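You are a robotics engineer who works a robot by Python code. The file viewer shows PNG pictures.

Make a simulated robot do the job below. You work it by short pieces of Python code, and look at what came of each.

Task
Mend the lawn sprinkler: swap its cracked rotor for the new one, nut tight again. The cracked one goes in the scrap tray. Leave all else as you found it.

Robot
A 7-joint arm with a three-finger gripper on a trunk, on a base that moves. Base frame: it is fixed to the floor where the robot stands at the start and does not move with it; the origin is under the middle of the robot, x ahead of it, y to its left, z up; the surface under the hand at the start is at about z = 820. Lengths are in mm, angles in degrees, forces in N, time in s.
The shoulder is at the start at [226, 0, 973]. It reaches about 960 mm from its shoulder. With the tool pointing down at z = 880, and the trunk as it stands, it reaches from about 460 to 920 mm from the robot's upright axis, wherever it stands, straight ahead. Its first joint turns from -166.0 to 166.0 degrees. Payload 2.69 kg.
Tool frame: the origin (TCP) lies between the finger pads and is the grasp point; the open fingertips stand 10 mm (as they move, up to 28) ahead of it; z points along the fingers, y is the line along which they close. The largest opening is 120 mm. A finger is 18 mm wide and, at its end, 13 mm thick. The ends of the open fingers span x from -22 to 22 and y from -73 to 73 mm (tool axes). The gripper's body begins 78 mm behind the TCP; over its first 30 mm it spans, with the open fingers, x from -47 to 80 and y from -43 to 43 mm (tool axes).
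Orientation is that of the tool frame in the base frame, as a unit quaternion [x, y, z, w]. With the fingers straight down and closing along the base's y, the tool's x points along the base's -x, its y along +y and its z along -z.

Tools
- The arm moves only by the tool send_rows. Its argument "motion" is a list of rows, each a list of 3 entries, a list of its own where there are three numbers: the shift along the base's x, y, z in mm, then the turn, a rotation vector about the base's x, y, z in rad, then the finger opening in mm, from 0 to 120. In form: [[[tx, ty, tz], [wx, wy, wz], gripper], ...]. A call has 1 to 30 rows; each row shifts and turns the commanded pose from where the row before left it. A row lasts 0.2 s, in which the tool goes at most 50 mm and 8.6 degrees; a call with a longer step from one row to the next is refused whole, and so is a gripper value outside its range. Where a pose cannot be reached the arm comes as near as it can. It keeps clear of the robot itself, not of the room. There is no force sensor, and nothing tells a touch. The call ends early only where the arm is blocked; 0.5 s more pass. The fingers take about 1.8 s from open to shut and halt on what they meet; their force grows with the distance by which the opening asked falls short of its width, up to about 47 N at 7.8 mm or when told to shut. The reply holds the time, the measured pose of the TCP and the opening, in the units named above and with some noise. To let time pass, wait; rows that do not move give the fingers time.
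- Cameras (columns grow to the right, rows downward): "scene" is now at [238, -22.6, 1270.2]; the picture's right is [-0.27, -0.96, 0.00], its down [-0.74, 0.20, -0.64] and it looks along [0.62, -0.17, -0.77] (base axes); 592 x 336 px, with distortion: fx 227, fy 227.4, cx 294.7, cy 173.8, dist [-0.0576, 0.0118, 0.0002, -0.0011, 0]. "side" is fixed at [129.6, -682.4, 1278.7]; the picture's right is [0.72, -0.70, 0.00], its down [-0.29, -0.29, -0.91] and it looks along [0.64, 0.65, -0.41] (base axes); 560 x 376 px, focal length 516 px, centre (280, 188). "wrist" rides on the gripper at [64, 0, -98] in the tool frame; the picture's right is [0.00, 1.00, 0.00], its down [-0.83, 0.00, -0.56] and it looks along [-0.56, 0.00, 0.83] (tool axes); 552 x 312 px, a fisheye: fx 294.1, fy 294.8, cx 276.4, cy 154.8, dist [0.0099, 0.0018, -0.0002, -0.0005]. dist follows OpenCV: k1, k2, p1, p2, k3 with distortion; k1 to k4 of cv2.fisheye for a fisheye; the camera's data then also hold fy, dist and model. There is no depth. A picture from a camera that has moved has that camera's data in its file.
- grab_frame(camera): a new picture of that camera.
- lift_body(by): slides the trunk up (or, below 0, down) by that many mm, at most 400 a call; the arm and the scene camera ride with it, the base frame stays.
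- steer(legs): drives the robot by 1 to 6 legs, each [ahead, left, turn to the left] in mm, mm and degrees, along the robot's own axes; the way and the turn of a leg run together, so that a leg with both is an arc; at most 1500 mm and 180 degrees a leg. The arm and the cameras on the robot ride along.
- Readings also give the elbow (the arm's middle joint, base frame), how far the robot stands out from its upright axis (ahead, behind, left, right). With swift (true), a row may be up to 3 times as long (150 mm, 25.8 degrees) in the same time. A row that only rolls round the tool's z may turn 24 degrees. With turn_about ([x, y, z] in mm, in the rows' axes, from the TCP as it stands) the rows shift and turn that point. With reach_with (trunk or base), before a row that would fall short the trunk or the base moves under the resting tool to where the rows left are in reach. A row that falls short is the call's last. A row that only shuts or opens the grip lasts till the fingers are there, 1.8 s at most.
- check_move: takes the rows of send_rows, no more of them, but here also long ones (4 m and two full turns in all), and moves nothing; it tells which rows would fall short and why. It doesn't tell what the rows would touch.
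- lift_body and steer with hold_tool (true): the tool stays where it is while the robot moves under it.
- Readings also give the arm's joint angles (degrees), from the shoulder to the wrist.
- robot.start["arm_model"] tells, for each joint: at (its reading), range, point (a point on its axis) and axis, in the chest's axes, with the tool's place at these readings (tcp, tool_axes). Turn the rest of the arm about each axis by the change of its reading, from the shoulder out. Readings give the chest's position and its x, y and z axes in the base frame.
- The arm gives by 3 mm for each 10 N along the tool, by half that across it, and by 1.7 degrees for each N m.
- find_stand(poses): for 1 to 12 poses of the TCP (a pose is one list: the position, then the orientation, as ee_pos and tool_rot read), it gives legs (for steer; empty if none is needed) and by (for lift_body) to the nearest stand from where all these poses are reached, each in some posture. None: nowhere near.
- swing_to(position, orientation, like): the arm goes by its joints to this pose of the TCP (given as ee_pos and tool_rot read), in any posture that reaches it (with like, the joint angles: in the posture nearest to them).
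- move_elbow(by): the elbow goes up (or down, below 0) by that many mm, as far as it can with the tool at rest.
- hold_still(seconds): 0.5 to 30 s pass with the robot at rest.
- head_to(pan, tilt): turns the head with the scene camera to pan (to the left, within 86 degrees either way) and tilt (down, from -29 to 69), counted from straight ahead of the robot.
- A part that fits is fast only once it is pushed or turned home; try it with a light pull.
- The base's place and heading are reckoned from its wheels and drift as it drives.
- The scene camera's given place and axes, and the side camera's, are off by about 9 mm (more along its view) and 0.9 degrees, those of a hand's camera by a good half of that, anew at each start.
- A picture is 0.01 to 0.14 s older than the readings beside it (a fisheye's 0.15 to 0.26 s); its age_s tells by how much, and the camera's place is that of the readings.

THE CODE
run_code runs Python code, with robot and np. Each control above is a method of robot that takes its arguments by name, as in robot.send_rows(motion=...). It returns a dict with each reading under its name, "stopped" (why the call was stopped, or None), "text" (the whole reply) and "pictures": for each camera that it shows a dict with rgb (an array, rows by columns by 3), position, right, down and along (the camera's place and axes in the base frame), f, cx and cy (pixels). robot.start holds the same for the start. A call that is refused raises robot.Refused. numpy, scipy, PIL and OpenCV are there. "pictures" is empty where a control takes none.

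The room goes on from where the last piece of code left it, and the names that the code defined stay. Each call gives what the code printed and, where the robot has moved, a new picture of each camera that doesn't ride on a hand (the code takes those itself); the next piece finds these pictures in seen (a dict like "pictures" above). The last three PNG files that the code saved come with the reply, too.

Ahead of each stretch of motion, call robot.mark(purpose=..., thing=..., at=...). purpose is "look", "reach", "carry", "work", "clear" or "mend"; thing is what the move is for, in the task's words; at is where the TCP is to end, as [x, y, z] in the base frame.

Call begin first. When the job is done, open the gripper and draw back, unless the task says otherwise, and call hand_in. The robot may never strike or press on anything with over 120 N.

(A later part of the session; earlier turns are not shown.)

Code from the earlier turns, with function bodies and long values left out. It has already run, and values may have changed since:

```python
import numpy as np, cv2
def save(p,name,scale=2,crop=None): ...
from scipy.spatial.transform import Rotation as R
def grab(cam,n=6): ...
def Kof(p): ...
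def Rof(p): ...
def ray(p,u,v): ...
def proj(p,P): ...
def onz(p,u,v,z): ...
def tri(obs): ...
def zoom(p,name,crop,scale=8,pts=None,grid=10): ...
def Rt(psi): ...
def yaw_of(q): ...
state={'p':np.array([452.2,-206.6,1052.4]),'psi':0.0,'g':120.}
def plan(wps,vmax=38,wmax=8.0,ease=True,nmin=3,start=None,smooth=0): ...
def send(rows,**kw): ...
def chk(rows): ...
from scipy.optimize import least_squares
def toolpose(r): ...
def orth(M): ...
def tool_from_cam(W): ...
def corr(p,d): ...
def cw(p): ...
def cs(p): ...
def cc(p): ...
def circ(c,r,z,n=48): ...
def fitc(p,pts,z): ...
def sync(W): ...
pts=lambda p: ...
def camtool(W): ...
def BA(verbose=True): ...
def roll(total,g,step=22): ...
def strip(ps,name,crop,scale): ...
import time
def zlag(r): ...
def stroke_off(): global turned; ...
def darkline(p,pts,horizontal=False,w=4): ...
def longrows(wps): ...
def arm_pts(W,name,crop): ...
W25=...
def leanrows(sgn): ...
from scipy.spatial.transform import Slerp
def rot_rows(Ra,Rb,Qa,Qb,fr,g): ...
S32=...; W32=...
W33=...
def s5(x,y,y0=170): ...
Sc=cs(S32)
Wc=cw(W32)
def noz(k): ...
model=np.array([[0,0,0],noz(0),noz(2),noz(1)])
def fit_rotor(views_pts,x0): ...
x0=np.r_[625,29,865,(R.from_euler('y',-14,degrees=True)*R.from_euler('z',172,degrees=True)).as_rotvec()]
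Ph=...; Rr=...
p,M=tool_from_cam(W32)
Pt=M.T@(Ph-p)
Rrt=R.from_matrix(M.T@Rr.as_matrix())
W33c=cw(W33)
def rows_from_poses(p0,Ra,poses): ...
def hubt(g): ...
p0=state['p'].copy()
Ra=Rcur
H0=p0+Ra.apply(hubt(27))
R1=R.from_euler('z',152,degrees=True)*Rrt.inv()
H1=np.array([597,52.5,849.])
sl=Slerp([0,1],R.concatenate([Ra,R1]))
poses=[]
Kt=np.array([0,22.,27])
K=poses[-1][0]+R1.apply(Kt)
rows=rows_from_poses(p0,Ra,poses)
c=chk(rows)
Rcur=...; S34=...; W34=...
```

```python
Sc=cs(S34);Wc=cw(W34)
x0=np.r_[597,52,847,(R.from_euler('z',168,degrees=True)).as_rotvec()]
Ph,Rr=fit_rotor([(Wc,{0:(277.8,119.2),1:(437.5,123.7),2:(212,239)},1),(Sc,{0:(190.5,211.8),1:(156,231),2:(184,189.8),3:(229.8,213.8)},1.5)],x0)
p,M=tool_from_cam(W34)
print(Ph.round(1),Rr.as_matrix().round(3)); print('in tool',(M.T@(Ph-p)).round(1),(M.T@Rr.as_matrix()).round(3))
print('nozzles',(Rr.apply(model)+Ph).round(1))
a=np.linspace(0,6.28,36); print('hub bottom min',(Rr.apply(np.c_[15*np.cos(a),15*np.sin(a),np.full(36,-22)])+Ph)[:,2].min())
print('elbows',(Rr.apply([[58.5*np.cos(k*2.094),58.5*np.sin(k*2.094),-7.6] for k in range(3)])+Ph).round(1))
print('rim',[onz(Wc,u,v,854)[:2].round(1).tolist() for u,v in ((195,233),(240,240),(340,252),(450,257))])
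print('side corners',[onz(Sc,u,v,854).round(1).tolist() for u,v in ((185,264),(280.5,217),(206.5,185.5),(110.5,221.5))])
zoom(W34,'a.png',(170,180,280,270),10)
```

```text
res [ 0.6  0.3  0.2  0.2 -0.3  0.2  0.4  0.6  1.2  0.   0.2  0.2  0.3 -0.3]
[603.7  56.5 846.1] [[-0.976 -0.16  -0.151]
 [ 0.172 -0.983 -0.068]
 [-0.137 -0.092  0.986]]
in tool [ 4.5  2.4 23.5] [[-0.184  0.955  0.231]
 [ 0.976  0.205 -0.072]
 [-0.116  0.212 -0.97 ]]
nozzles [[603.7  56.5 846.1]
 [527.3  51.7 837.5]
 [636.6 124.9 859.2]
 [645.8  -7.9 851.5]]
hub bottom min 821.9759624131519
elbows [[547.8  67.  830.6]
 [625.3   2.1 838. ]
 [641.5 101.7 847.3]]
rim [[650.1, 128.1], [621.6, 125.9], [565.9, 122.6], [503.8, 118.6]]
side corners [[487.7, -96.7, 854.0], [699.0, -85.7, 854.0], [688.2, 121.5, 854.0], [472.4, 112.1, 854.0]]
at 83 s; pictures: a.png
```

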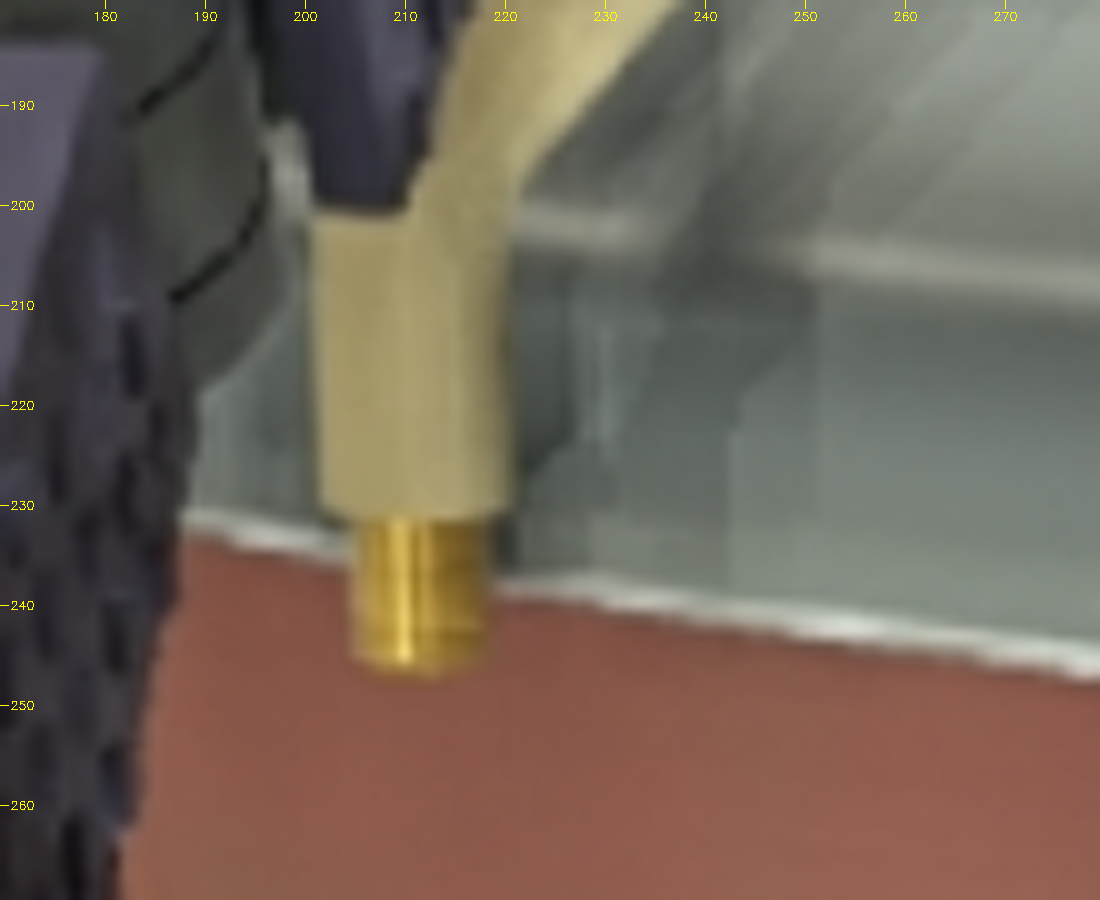

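```python
p0=state['p'].copy();Ra=Rcur;K=p0+Ra.apply(Kt);poses=[]
for a,dy,dz in ((-3,-2,0),(-7,-6,0.5),(-11,-10,1.5),(-13,-12,4),(-13,-12,9),(-13,-12,13)):
    Rf=R.from_euler('z',a,degrees=True)*Ra; poses.append((K+[0,dy,dz]-Rf.apply(Kt),Rf,44))
rows=rows_from_poses(p0,Ra,poses)
c=chk(rows)
if 'every row' in c['text']:
    r35=robot.send_rows(motion=rows)
    state['p'],Rcur,state['g']=poses[-1]
    print(r35['text'],state['p'],Rcur.apply([0,0,1]))
    time.sleep(0.3)
    W35=grab('wrist',4);S35=grab('side',6)
    sync(W35)
    save(W35,'a.png',2)
    zoom(S35,'b.png',(100,160,300,300),6)
    zoom(W35,'c.png',(235,65,365,185),8)
```

```text
6 every row is in reach
time_s: 84.4
ee_pos: [599.9, 49.2, 878.4]
tool_rot: [-0.623, 0.77, -0.139, 0.006]
gripper_width: 44.0
joint angles: [-81.4, 94.9, 69.4, 129.7, 73.5, 86.4, 50.9]
elbow: [310.7, 347.4, 1017.0]
joints allow a turn about the tool's z of: [120.0, -120.0]
trunk travel left (down, up): [-550.0, 63.0]
robot x, y, heading: [1.6, 0.3, -0.0]
stands out: [641.0, 306.0, 416.0, 306.0]
chest position: [125.4, -0.2, 975.2]
chest axes: [[1.0, 0.0, 0.0], [0.0, 1.0, 0.0], [0.0, 0.0, 1.0]]
head pan, tilt: [-15.5, 50.1] [600.25739061  48.1229006  879.65365644] [ 0.18412784 -0.20072435 -0.96218848]
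tool [601.6  49.5 879.6] z [ 0.1826 -0.2072 -0.9611] yaw 76.9
at 84 s; pictures: scene, side, a.png, b.png, c.png
```

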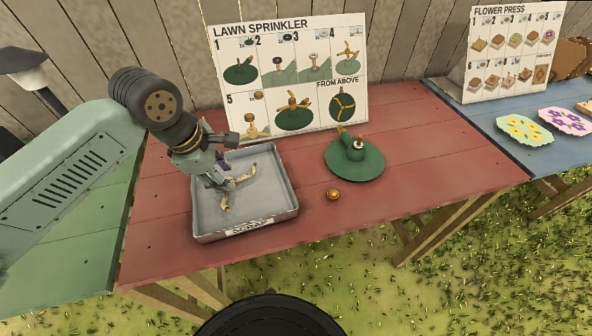

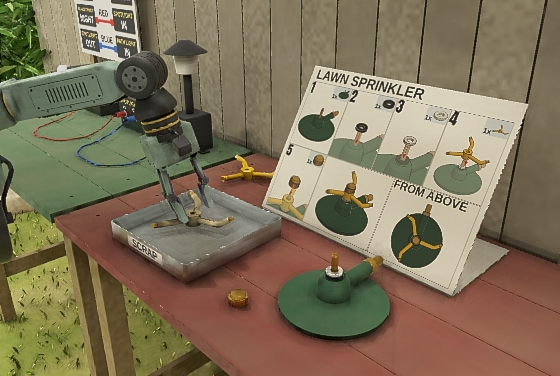

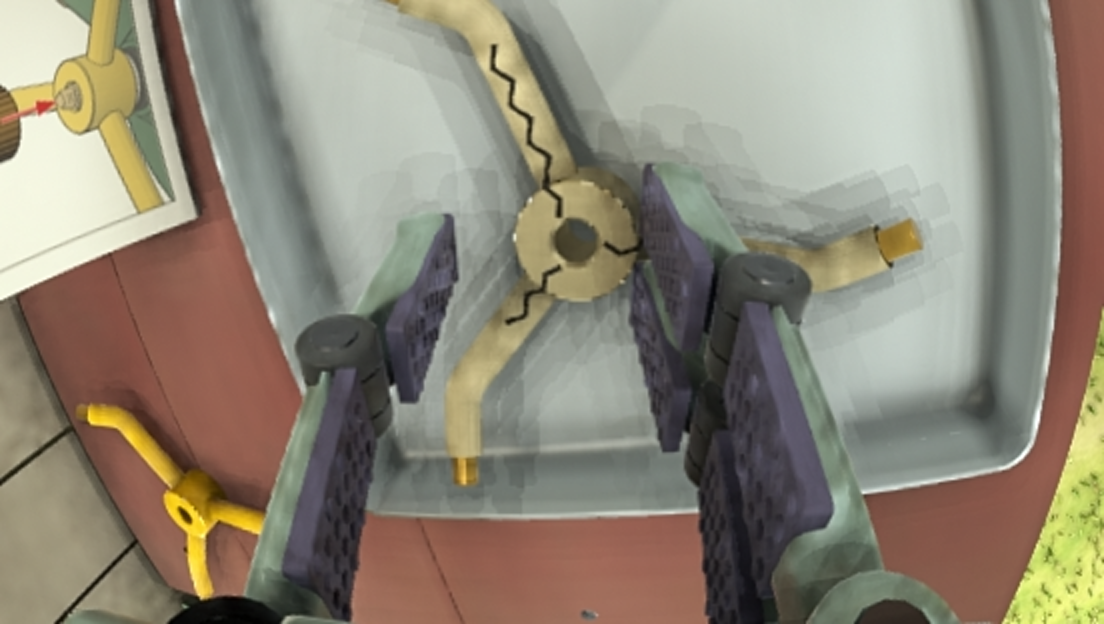

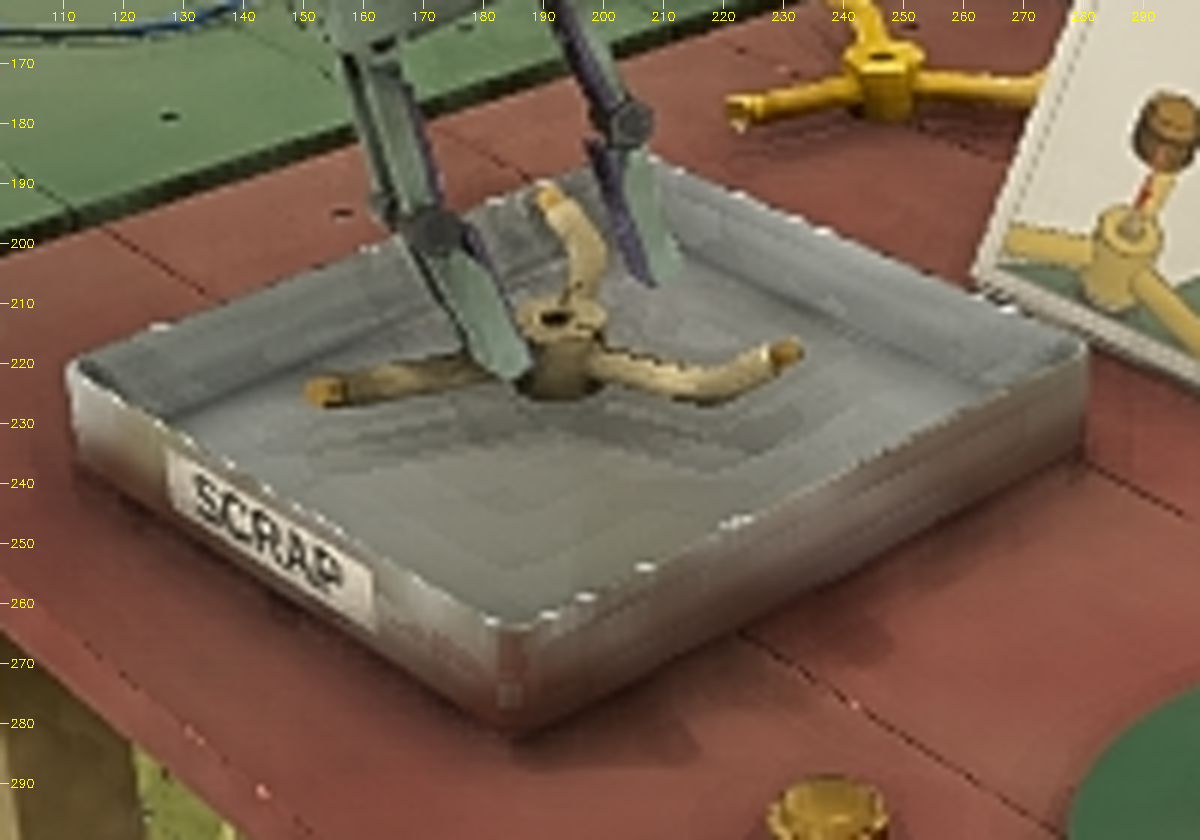

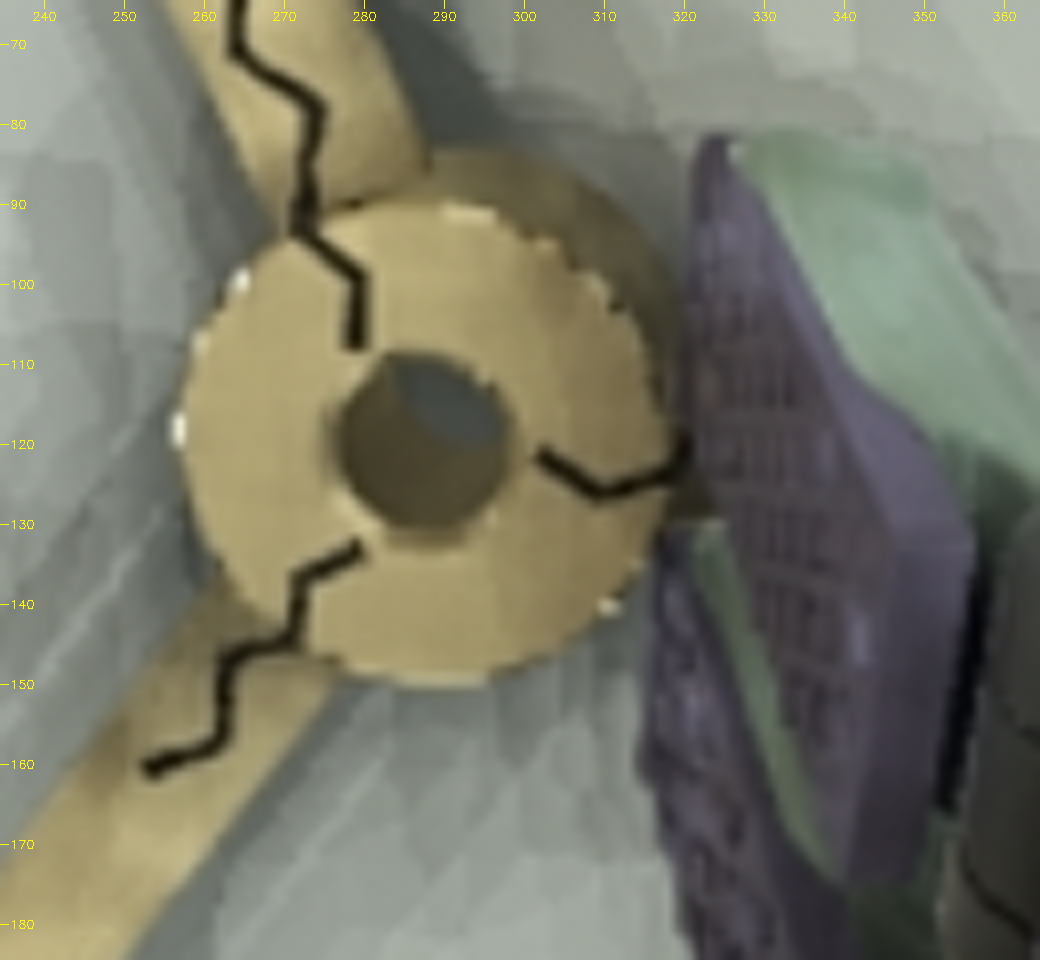

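```python
Sc=cs(S35);Wc=cw(W35)
x0=np.r_[600,40,852,(R.from_euler('z',158,degrees=True)).as_rotvec()]
Ph,Rr=fit_rotor([(Wc,{0:(287.2,120),1:(449,119.3),2:(232.5,234.5)},1),(Sc,{0:(192.2,212.5),1:(153.2,224.7),2:(191,192),3:(230.3,218.3)},1.5)],x0)
p,M=tool_from_cam(W35)
Pt=M.T@(Ph-p); Rrt=R.from_matrix(M.T@Rr.as_matrix())
print(Ph.round(1),Rr.as_matrix().round(3)); print('in tool',Pt.round(1),Rrt.as_matrix().round(3))
print('rim',[onz(Wc,u,v,854)[:2].round(1).tolist() for u,v in ((195,257.5),(260,259),(340,255),(450,244))])
print('back rim',[onz(Wc,u,v,854)[:2].round(1).tolist() for u,v in ((91,10),(115,105),(140,170))])
```

```text
res [ 1.3  0.5  0.1 -0.1  0.   0.5  0.7  0.   1.4 -0.2  1.8  0.4  0.2 -0.2]
[599.2  43.3 851.8] [[-0.951 -0.307 -0.028]
 [ 0.308 -0.951 -0.03 ]
 [-0.018 -0.037  0.999]]
in tool [ 1.9  7.3 27.6] [[-0.087  0.976  0.2  ]
 [ 0.971  0.127 -0.2  ]
 [-0.221  0.177 -0.959]]
rim [[680.6, 131.3], [631.7, 129.3], [581.3, 126.0], [515.5, 123.8]]
back rim [[702.2, -41.6], [700.9, 18.7], [697.7, 61.9]]
at 84 s; pictures: none, as the robot has not moved
```

```python
Kt=np.array([0.5,22.,27.2])
p0=state['p'].copy();Ra=Rcur;K0=p0+Ra.apply(Kt);print(K0)
R1=R.from_euler('z',205,degrees=True)*Rrt.inv()
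K1=np.array([589.5,72.,869.])
dA=np.array([np.cos(np.radians(205)),np.sin(np.radians(205)),0]); dx=np.array([np.cos(np.radians(295)),np.sin(np.radians(295)),0])
R2=R.from_rotvec(dA*np.radians(13))*R.from_rotvec(dx*np.radians(5))*R1
K2=np.array([591.,71.,839.])
poses=[]
sl=Slerp([0,1],R.concatenate([Ra,R1]))
for f,fz in ((0.03,.45),(.12,.9),(.3,1),(.48,1),(.66,1),(.84,1),(1,1)):
    Rf=sl(f);K=K0+(K1-K0)*[f,f,fz]; poses.append((K-Rf.apply(Kt),Rf,44))
sl=Slerp([0,1],R.concatenate([R1,R2]))
for f,fz in ((.05,.18),(.15,.36),(.3,.54),(.5,.7),(.7,.84),(.88,.94),(1,1)):
    Rf=sl(f);K=K1+(K2-K1)*fz; poses.append((K-Rf.apply(Kt),Rf,44))
rows=rows_from_poses(p0,Ra,poses)
print(R2.apply([0,0,1]),poses[-1][0]-235*R2.apply([0,0,1]))
for nm,q in (('far corner',[-22,35,28]),('far inner',[-22,22,28]),('far knuckle',[-24,44,-10]),('single',[-9,-35,28]),('single in',[-9,-22,28]),('body',[-47,43,-78])): print(nm,(poses[-1][0]+R2.apply(q)).round(0))
c=chk(rows)
```

```text
[584.08855202  46.23549716 848.68437542]
[ 0.43678434 -0.2188728  -0.87253318] [ 493.45441664  141.36748403 1073.02214929]
far corner [571.  81. 826.]
far inner [581.  89. 829.]
far knuckle [547.  86. 856.]
single [632. 111. 848.]
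single in [622. 104. 845.]
body [508. 120. 906.]
14 every row is in reach
at 84 s; pictures: scene, side
```

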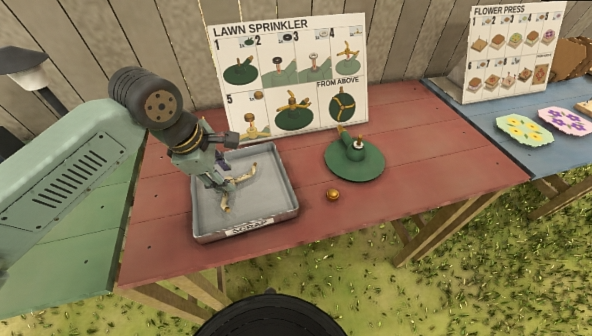

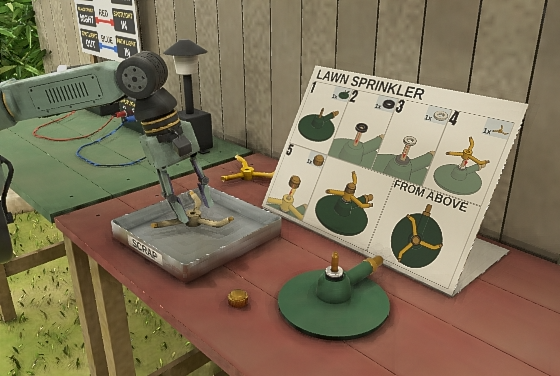

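```python
r36=robot.send_rows(motion=rows)
state['p'],Rcur,state['g']=poses[-1]
print(r36['text'],state['p'],Rcur.apply([0,0,1]))
time.sleep(0.3)
W36=grab('wrist',4);S36=grab('side',6)
sync(W36)
save(W36,'a.png',2)
zoom(S36,'b.png',(100,160,300,300),6)
zoom(W36,'c.png',(235,65,365,185),8)
```

```text
time_s: 87.6
ee_pos: [597.9, 91.9, 870.3]
tool_rot: [0.849, -0.463, 0.255, -0.01]
gripper_width: 44.0
joint angles: [-97.0, 91.5, 70.9, 138.8, 83.2, 73.2, 13.1]
elbow: [214.7, 362.7, 996.9]
joints allow a turn about the tool's z of: [160.0, -190.0]
trunk travel left (down, up): [-550.0, 63.0]
robot x, y, heading: [1.6, 0.3, -0.0]
stands out: [640.0, 306.0, 430.0, 306.0]
chest position: [125.2, -0.2, 975.3]
chest axes: [[1.0, 0.0, 0.0003], [0.0, 1.0, 0.0001], [-0.0003, -0.0001, 1.0]]
head pan, tilt: [-15.5, 50.1] [596.09873553  89.93237666 867.97685301] [ 0.43678434 -0.2188728  -0.87253318]
tool [596.7  92.5 872.8] z [ 0.4415 -0.2185 -0.8702] yaw 119.2
at 88 s; pictures: scene, side, a.png, b.png, c.png
```

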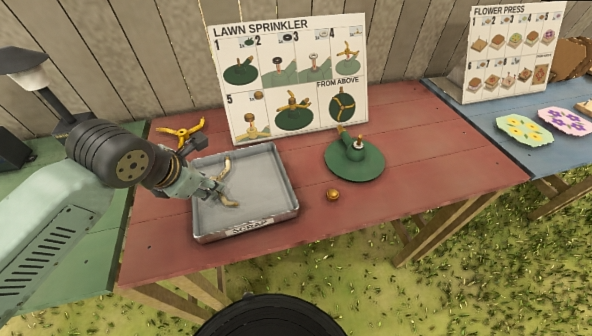

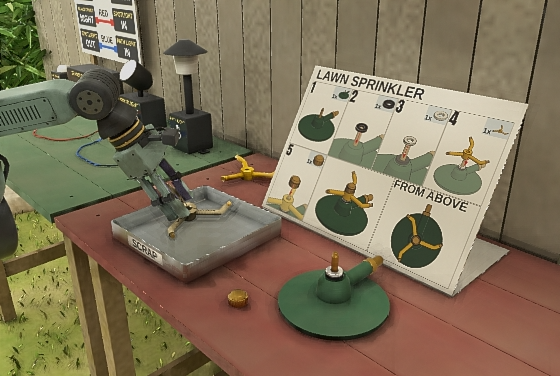

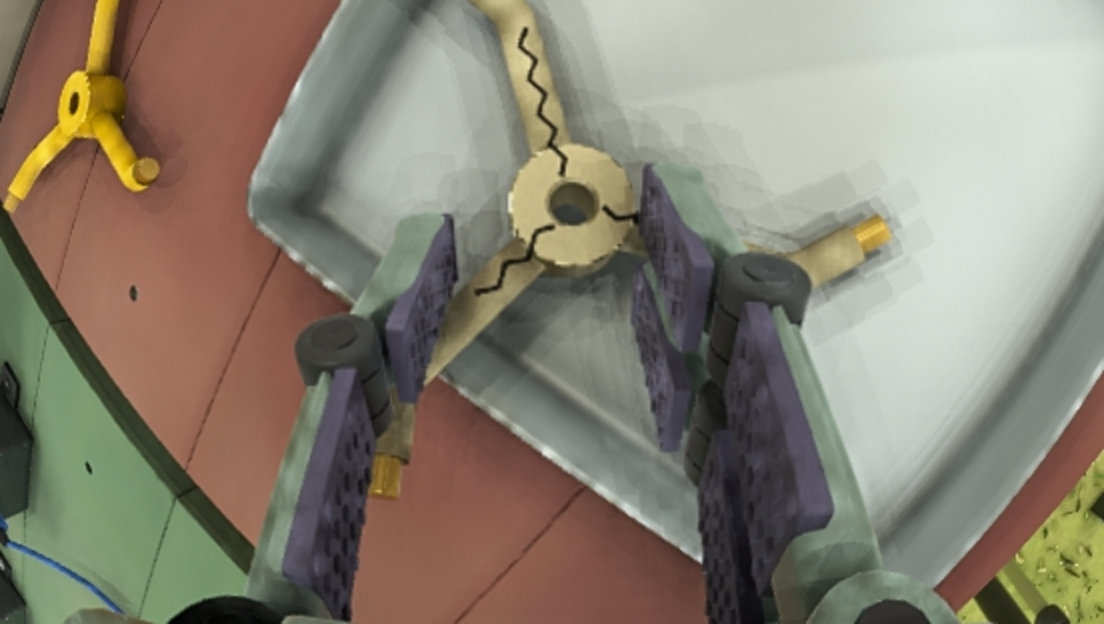

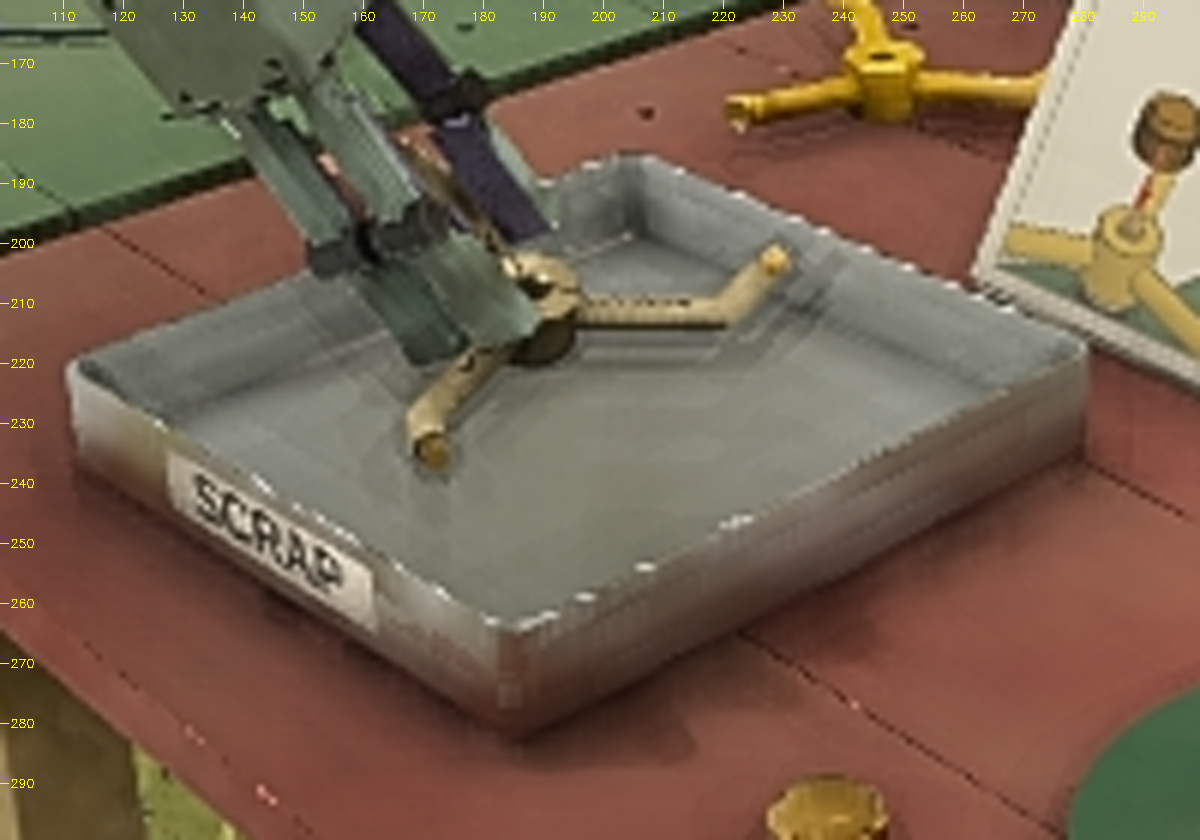

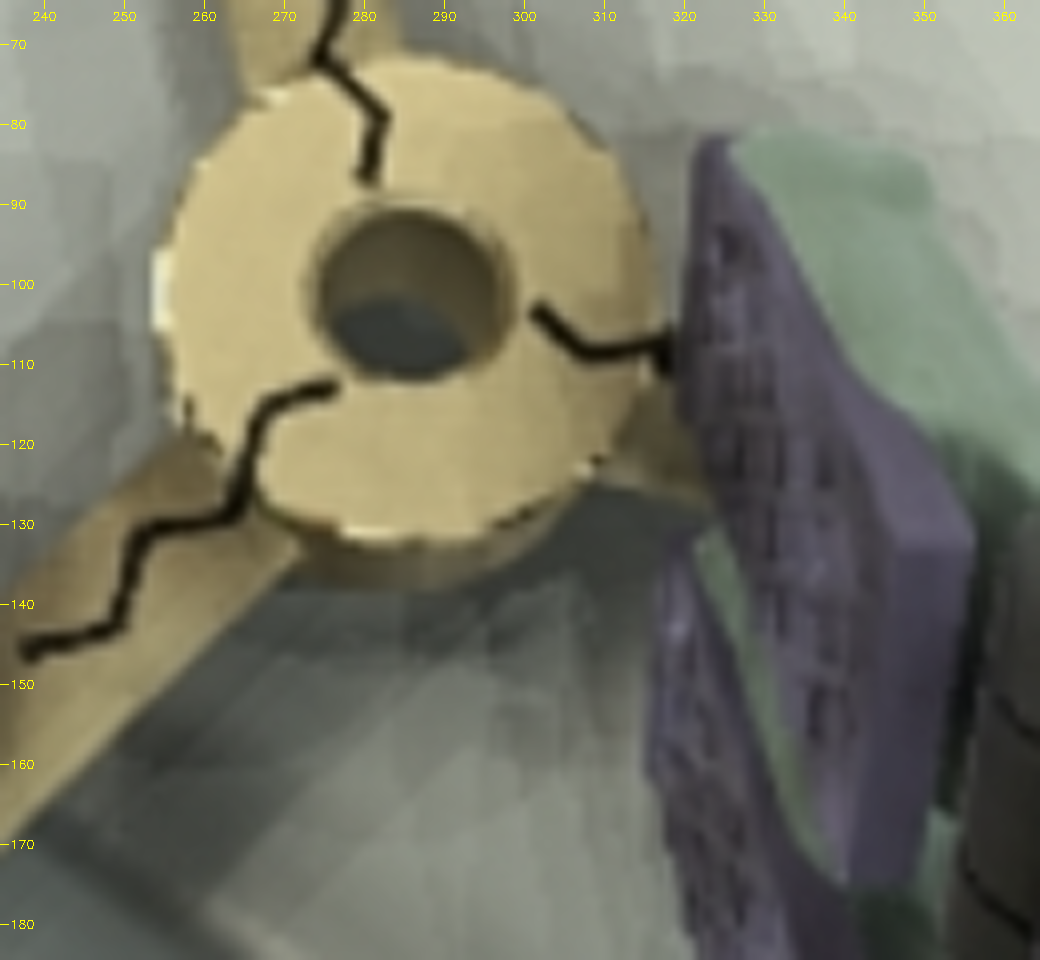

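```python
rows=[[[0,-3,1.5],[0,0,0],44],[[-1,-8,0.5],[0,0,0],44],[[-2,-11,0],[0,0,0],44],[[-2,-11,0],[0,0,0],44],[[-1,-10,0],[0,0,0],44],[[0,-6,1],[0,0,0],44],[[0,-1,6],[0,0,0],44],[[0,0,7],[0,0,0],44]]
c=chk(rows)
if 'every row' in c['text']:
    r37=robot.send_rows(motion=rows)
    state['p']=state['p']+np.sum([x[0] for x in rows],0)
    print(r37['text'],state['p'])
    time.sleep(0.3)
    W37=grab('wrist',4);S37=grab('side',6)
    sync(W37)
    save(W37,'a.png',2)
    zoom(S37,'b.png',(100,160,300,300),6)
```

```text
8 every row is in reach
time_s: 89.6
ee_pos: [591.5, 41.9, 882.6]
tool_rot: [0.85, -0.463, 0.252, -0.01]
gripper_width: 44.0
joint angles: [-91.1, 95.3, 68.3, 142.2, 83.1, 72.8, 2.5]
elbow: [251.8, 359.7, 1021.0]
joints allow a turn about the tool's z of: [170.0, -170.0]
trunk travel left (down, up): [-550.0, 63.0]
robot x, y, heading: [1.6, 0.3, -0.0]
stands out: [635.0, 306.0, 428.0, 306.0]
chest position: [125.4, -0.2, 975.2]
chest axes: [[1.0, 0.0, 0.0], [0.0, 1.0, 0.0], [0.0, 0.0, 1.0]]
head pan, tilt: [-15.5, 50.1] [590.09873553  39.93237666 883.97685301]
tool [592.4  41.1 882.7] z [ 0.4399 -0.2174 -0.8713] yaw 119.2
at 90 s; pictures: scene, side, a.png, b.png
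```

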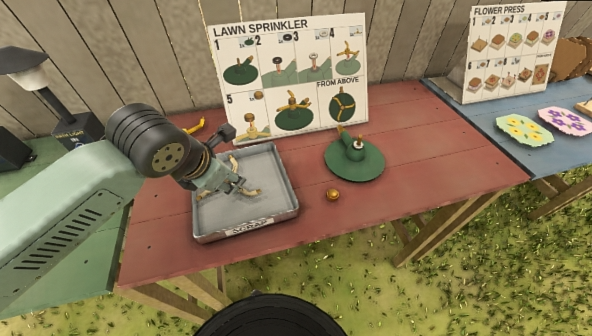

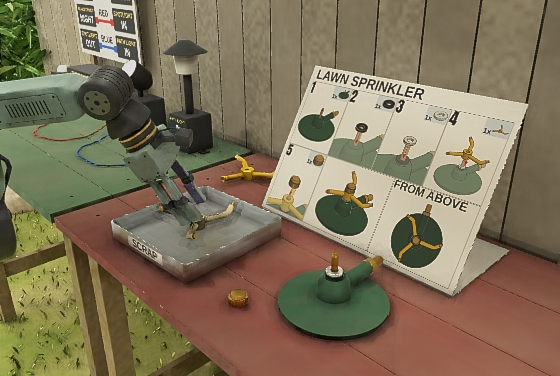

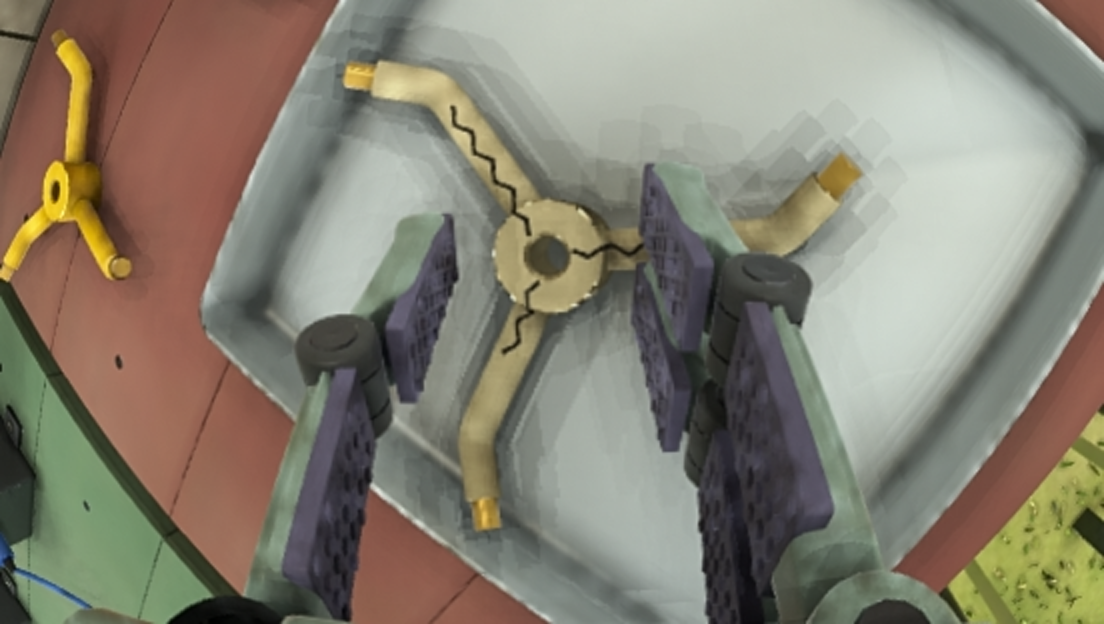

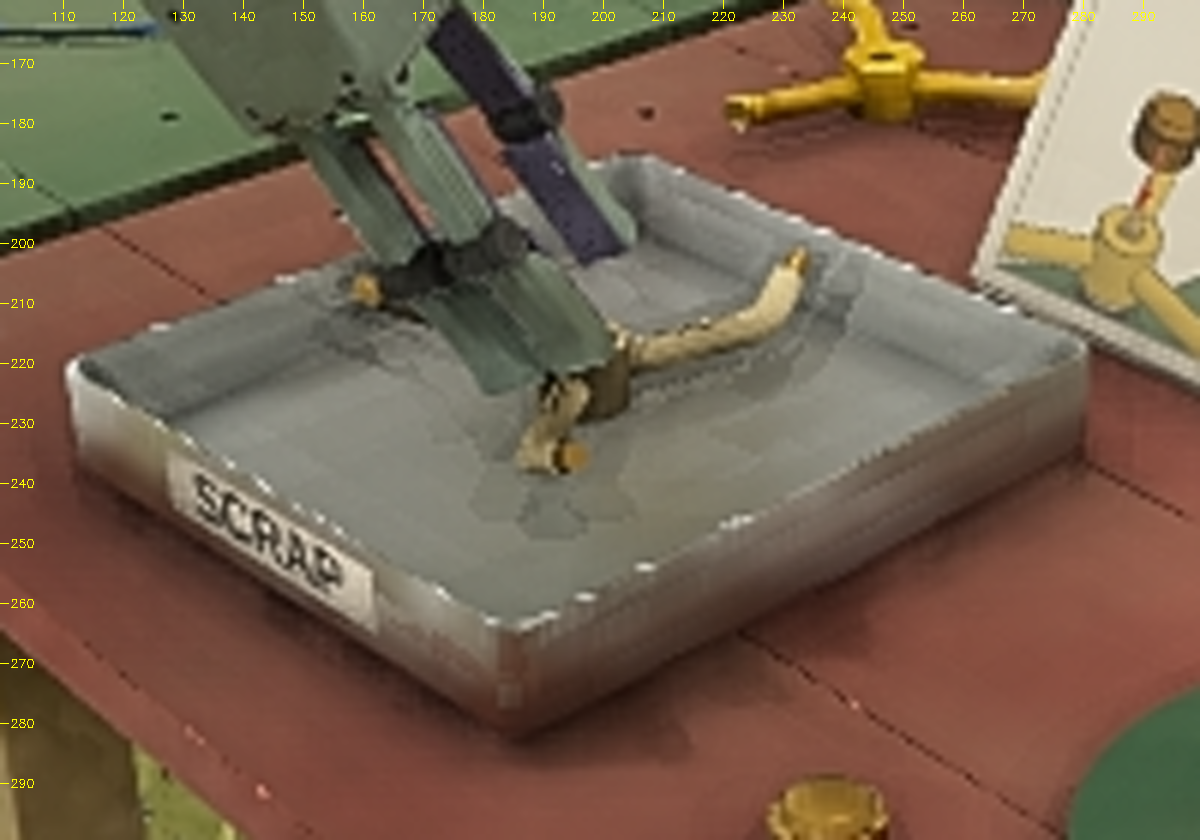

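```python
def path_rows(wps,Ra,Rb,g,vmax=34,smooth=0.8,rot=(0.1,0.8)):
    rows=plan([(p,state['psi'],g) for p in wps],vmax=vmax,smooth=smooth,start={**state,'g':g})
    n=len(rows); sl=Slerp([0,1],R.concatenate([Ra,Rb]))
    f=np.clip((np.arange(n+1)/n-rot[0])/(rot[1]-rot[0]),0,1); f=f*f*(3-2*f)
    for i in range(n): rows[i][1]=list(map(float,(sl(f[i+1])*sl(f[i]).inv()).as_rotvec()))
    return rows
state['p']=np.array([591.3,41.0,883.0])
Rmeas=R.from_matrix(tool_from_cam(W37)[1]); print('cmd vs meas deg',np.degrees((Rmeas*Rcur.inv()).as_rotvec()))
Rb=Rt(99.3)
rows=path_rows([[596,45,928],[826.5,160.6,922],[826.5,160.6,884]],Rcur,Rb,42,rot=(0.05,0.85))
print(np.round(state['p']+np.cumsum([x[0] for x in rows],0),0),max(np.degrees(np.linalg.norm(x[1])) for x in rows))
c=chk(rows)
if 'every row' in c['text']:
    robot.mark(purpose='reach',thing='new rotor',at=[826.5,160.6,865])
    r38=send(rows); state['psi']=99.3; Rcur=Rb; print(r38['elbow'])
    time.sleep(0.3)
    W38=grab('wrist',4);S38=grab('side',6)
    sync(W38)
    save(W38,'a.png',2)
    zoom(W38,'b.png',(220,50,340,160),9)
    zoom(S38,'c.png',(100,130,300,300),5)
```

```text
cmd vs meas deg [ 0.10380047 -0.20961036 -0.01116934]
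[[592.  42. 893.]
 [597.  45. 915.]
 [614.  54. 927.]
 [640.  67. 927.]
 [667.  81. 926.]
 [694.  94. 925.]
 [721. 108. 925.]
 [748. 121. 924.]
 [775. 135. 923.]
 [802. 149. 923.]
 [821. 158. 913.]
 [826. 161. 895.]
 [826. 161. 884.]] 5.3547218113849375
13 every row is in reach
t 92.5 stop None pos [825.6, 159.5, 885.3] yaw 99.1 zaxis [ 0.002 -0.001 -1.   ] g 41.8 q [-49.7, 103.4, 86.1, 67.5, 79.0, 98.5, 61.8] | cmd [826.5 160.6 884. ] 61.2
[479.8, 244.2, 1057.5]
tool [826.7 159.8 885.9] z [ 0.0035 -0.0024 -1.    ] yaw 99.1
at 93 s; pictures: scene, side, a.png, b.png, c.png
```

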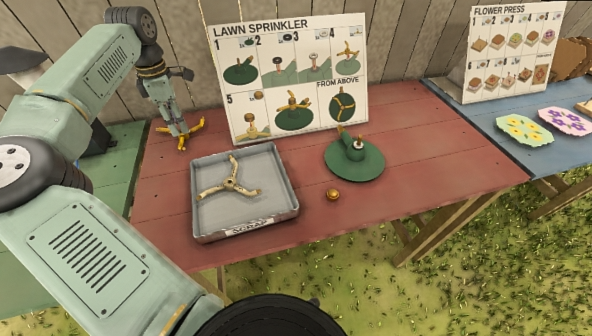

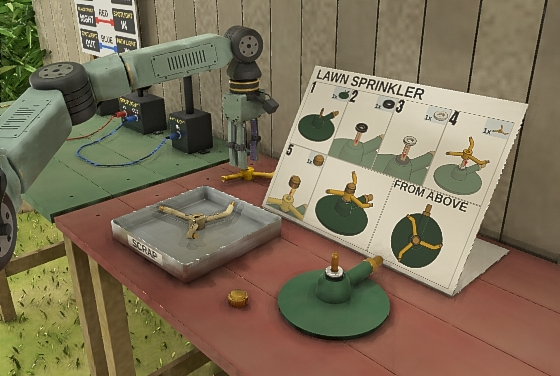

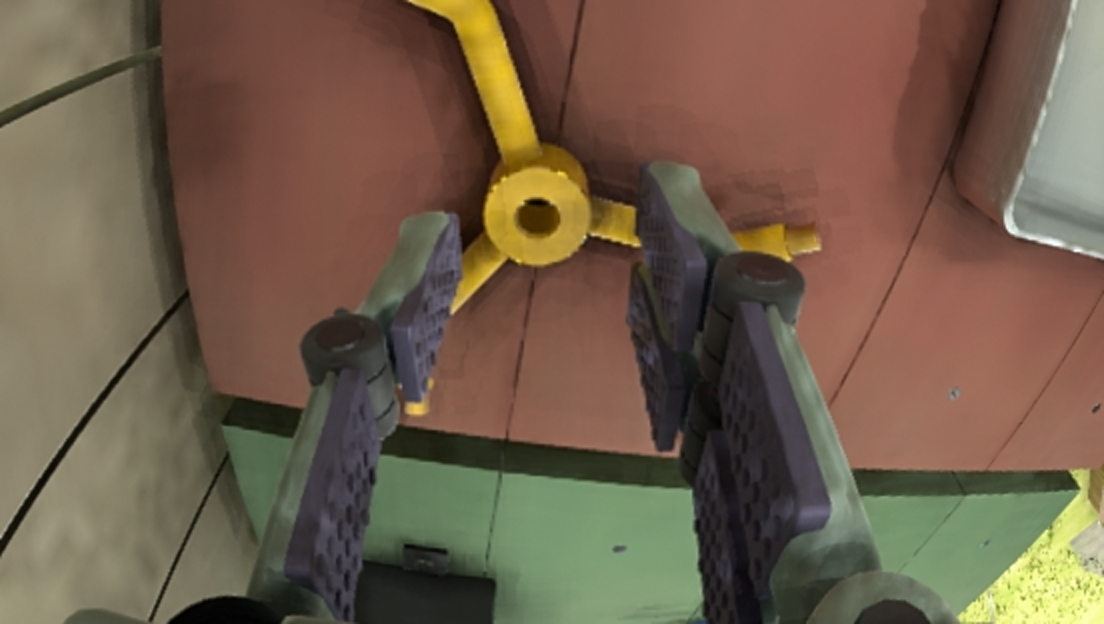

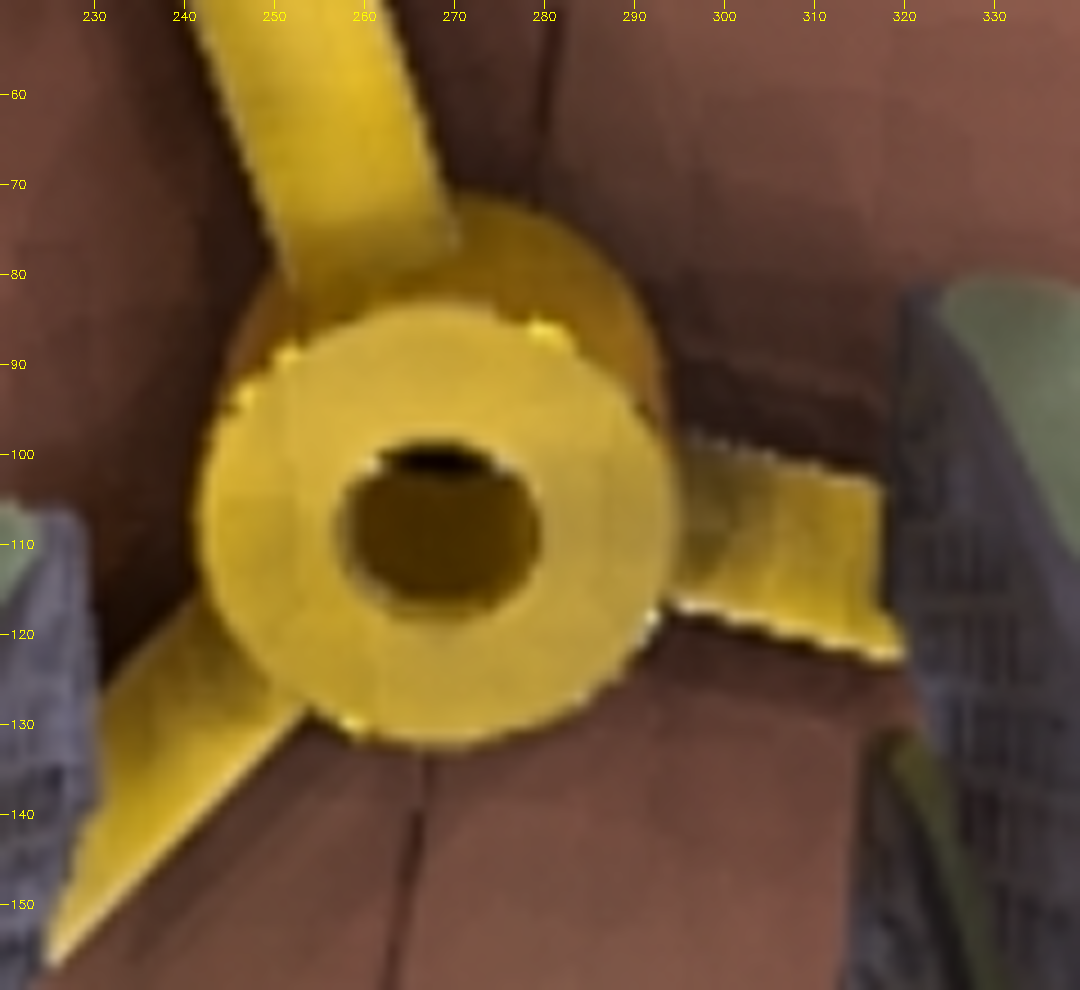

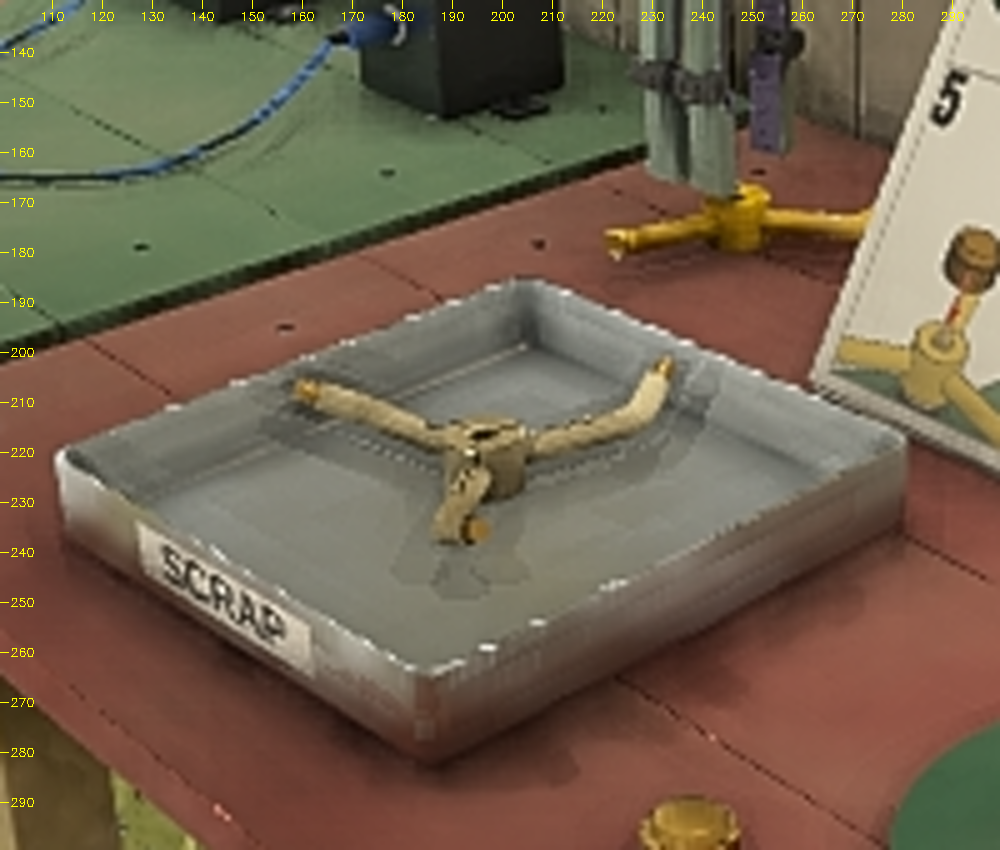

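```python
T=camtool(W38)
rimN=[(241,107),(244,119),(251,127),(259,131),(268,132.7),(284,127.5),(292.5,119),(295,107),(291,94.5),(281,85.8),(268,82.8),(251,88.8),(245,95)]
for z in (42,43,44,45,46,47): print(z,fitc(T,rimN,z),fitc(cw(W38),rimN,885.6-z))
print(tri([(cw(W38),268,108.5),(cs(S38),246.3,168.8),(cw(W37),27.3,95.3),(cw(W36),37,51.5),(cw(W25),60.8,272)]))
print(onz(T,401.5,119,41.5),onz(T,305,109.5,56),onz(T,315,112,56))
```

```text
42 (array([ 1.5, -2.8]), np.float64(14.2), np.float64(0.12)) (array([829.9, 158.8]), np.float64(14.3), np.float64(0.12))
43 (array([ 1. , -2.9]), np.float64(14.3), np.float64(0.12)) (array([829.8, 159.3]), np.float64(14.4), np.float64(0.12))
44 (array([ 0.6, -2.9]), np.float64(14.4), np.float64(0.12)) (array([829.8, 159.7]), np.float64(14.5), np.float64(0.12))
45 (array([ 0.1, -2.9]), np.float64(14.5), np.float64(0.12)) (array([829.7, 160.2]), np.float64(14.6), np.float64(0.12))
46 (array([-0.4, -2.9]), np.float64(14.7), np.float64(0.12)) (array([829.7, 160.6]), np.float64(14.7), np.float64(0.12))
47 (array([-0.8, -3. ]), np.float64(14.8), np.float64(0.12)) (array([829.7, 161.1]), np.float64(14.8), np.float64(0.13))
(array([829.1, 161.6, 840.4]), [1.5, 1.2, 2.4, 1.1, 2.2])
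[-2.69811771 71.86059715 41.5       ] [-5.31525355 18.10160985 56.        ] [-6.82306479 24.03658047 56.        ]
at 93 s; pictures: none, as the robot has not moved
```

```python
state['p']=np.array([826.3,159.8,885.6])
rows=plan([([829.1,160.6,863.8],99.3,36)],vmax=10,nmin=4)+[[[0,0,0],[0,0,0],27.8],[[0,0,0],[0,0,0],27.8]]
r39=send(rows)
time.sleep(0.3)
W39=grab('wrist',4)
sync(W39)
zoom(W39,'b.png',(190,60,370,230),6)
```

```text
t 94.5 stop None pos [827.9, 160.3, 864.0] yaw 99.1 zaxis [ 0.004  0.002 -1.   ] g 30.5 q [-49.9, 101.8, 87.1, 68.3, 80.1, 96.8, 61.6] | cmd [829.1 160.6 863.8] 99.3
tool [826.9 161.4 864.6] z [ 3.4e-03 -9.0e-04 -1.0e+00] yaw 99.1
at 95 s; pictures: scene, side, b.png
```

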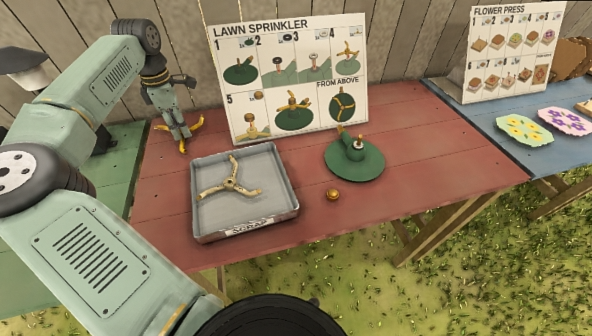

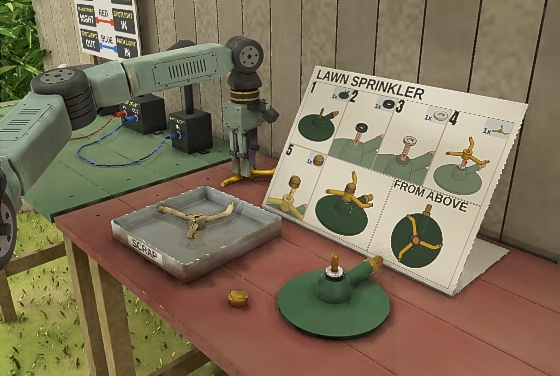

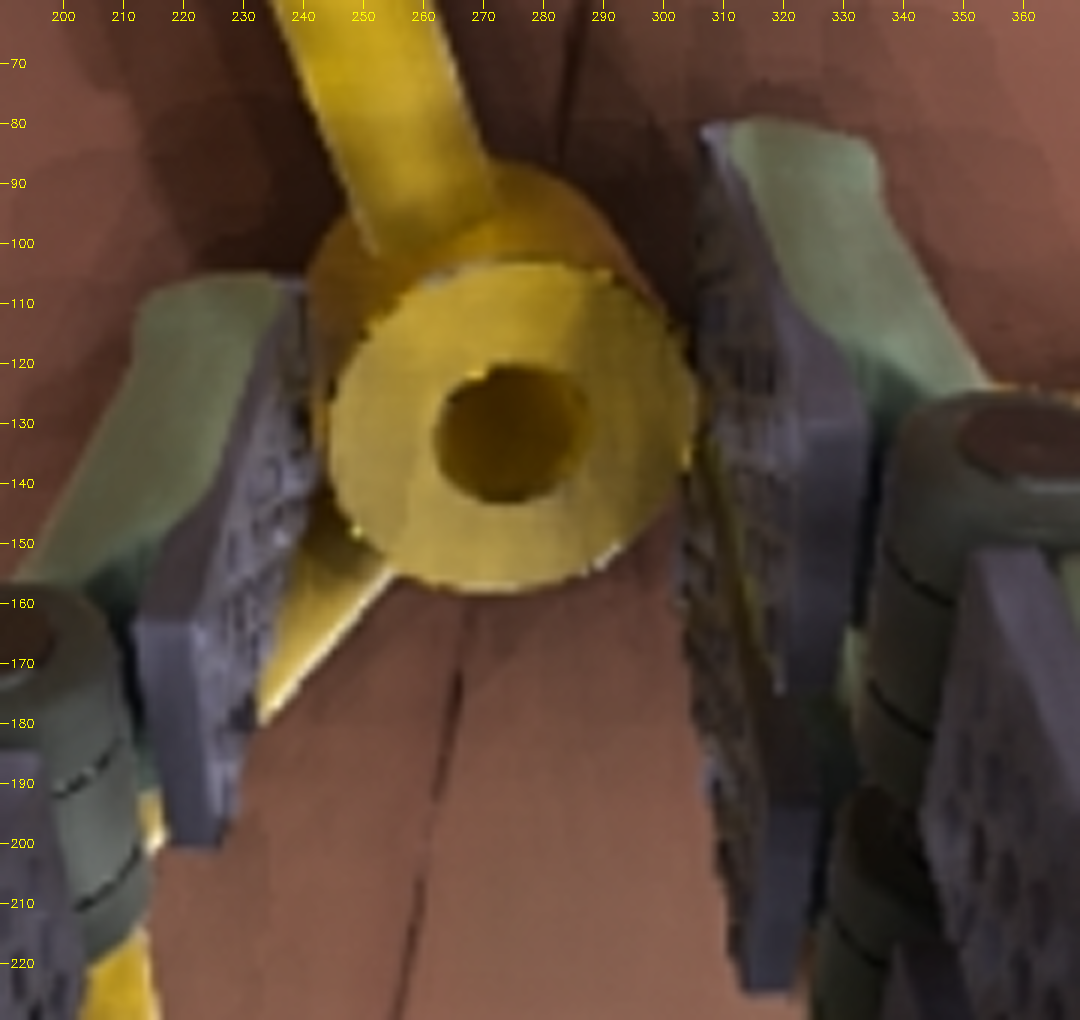

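```python
S39=grab('side',6)
save(W39,'a.png',2)
strip([S38,S39],'b.png',(210,145,285,195),8)
T=camtool(W39)
top=[(244.5,132),(249,148),(258,156),(272,158.5),(290,153.5),(303,138),(305.7,127),(301,114),(290,105.5),(277,102.8),(262,105.5),(251,114)]
for z in (22,23,24): print(z,fitc(T,top,z))
def overlay(W,name,c,n,crop,scale):
    T=camtool(W); n=np.array(n)/np.linalg.norm(n); e1=np.cross(n,[0,1,0]);e1/=np.linalg.norm(e1);e2=np.cross(n,e1)
    a=np.linspace(0,2*np.pi,48,endpoint=False); ring=14.8*(np.outer(np.cos(a),e1)+np.outer(np.sin(a),e2))
    zoom(W,name,crop,scale,np.vstack([proj(T,c+ring),proj(T,c+22*n+ring)]))
overlay(W39,'c.png',np.array([-1.5,0.9,23]),[0,-0.18,1],(225,70,325,170),10)
```

```text
22 (array([-1.3,  0.6]), np.float64(14.8), np.float64(0.55))
23 (array([-1.9,  0.6]), np.float64(14.9), np.float64(0.55))
24 (array([-2.5,  0.6]), np.float64(15.0), np.float64(0.56))
at 95 s; pictures: a.png, b.png, c.png
```

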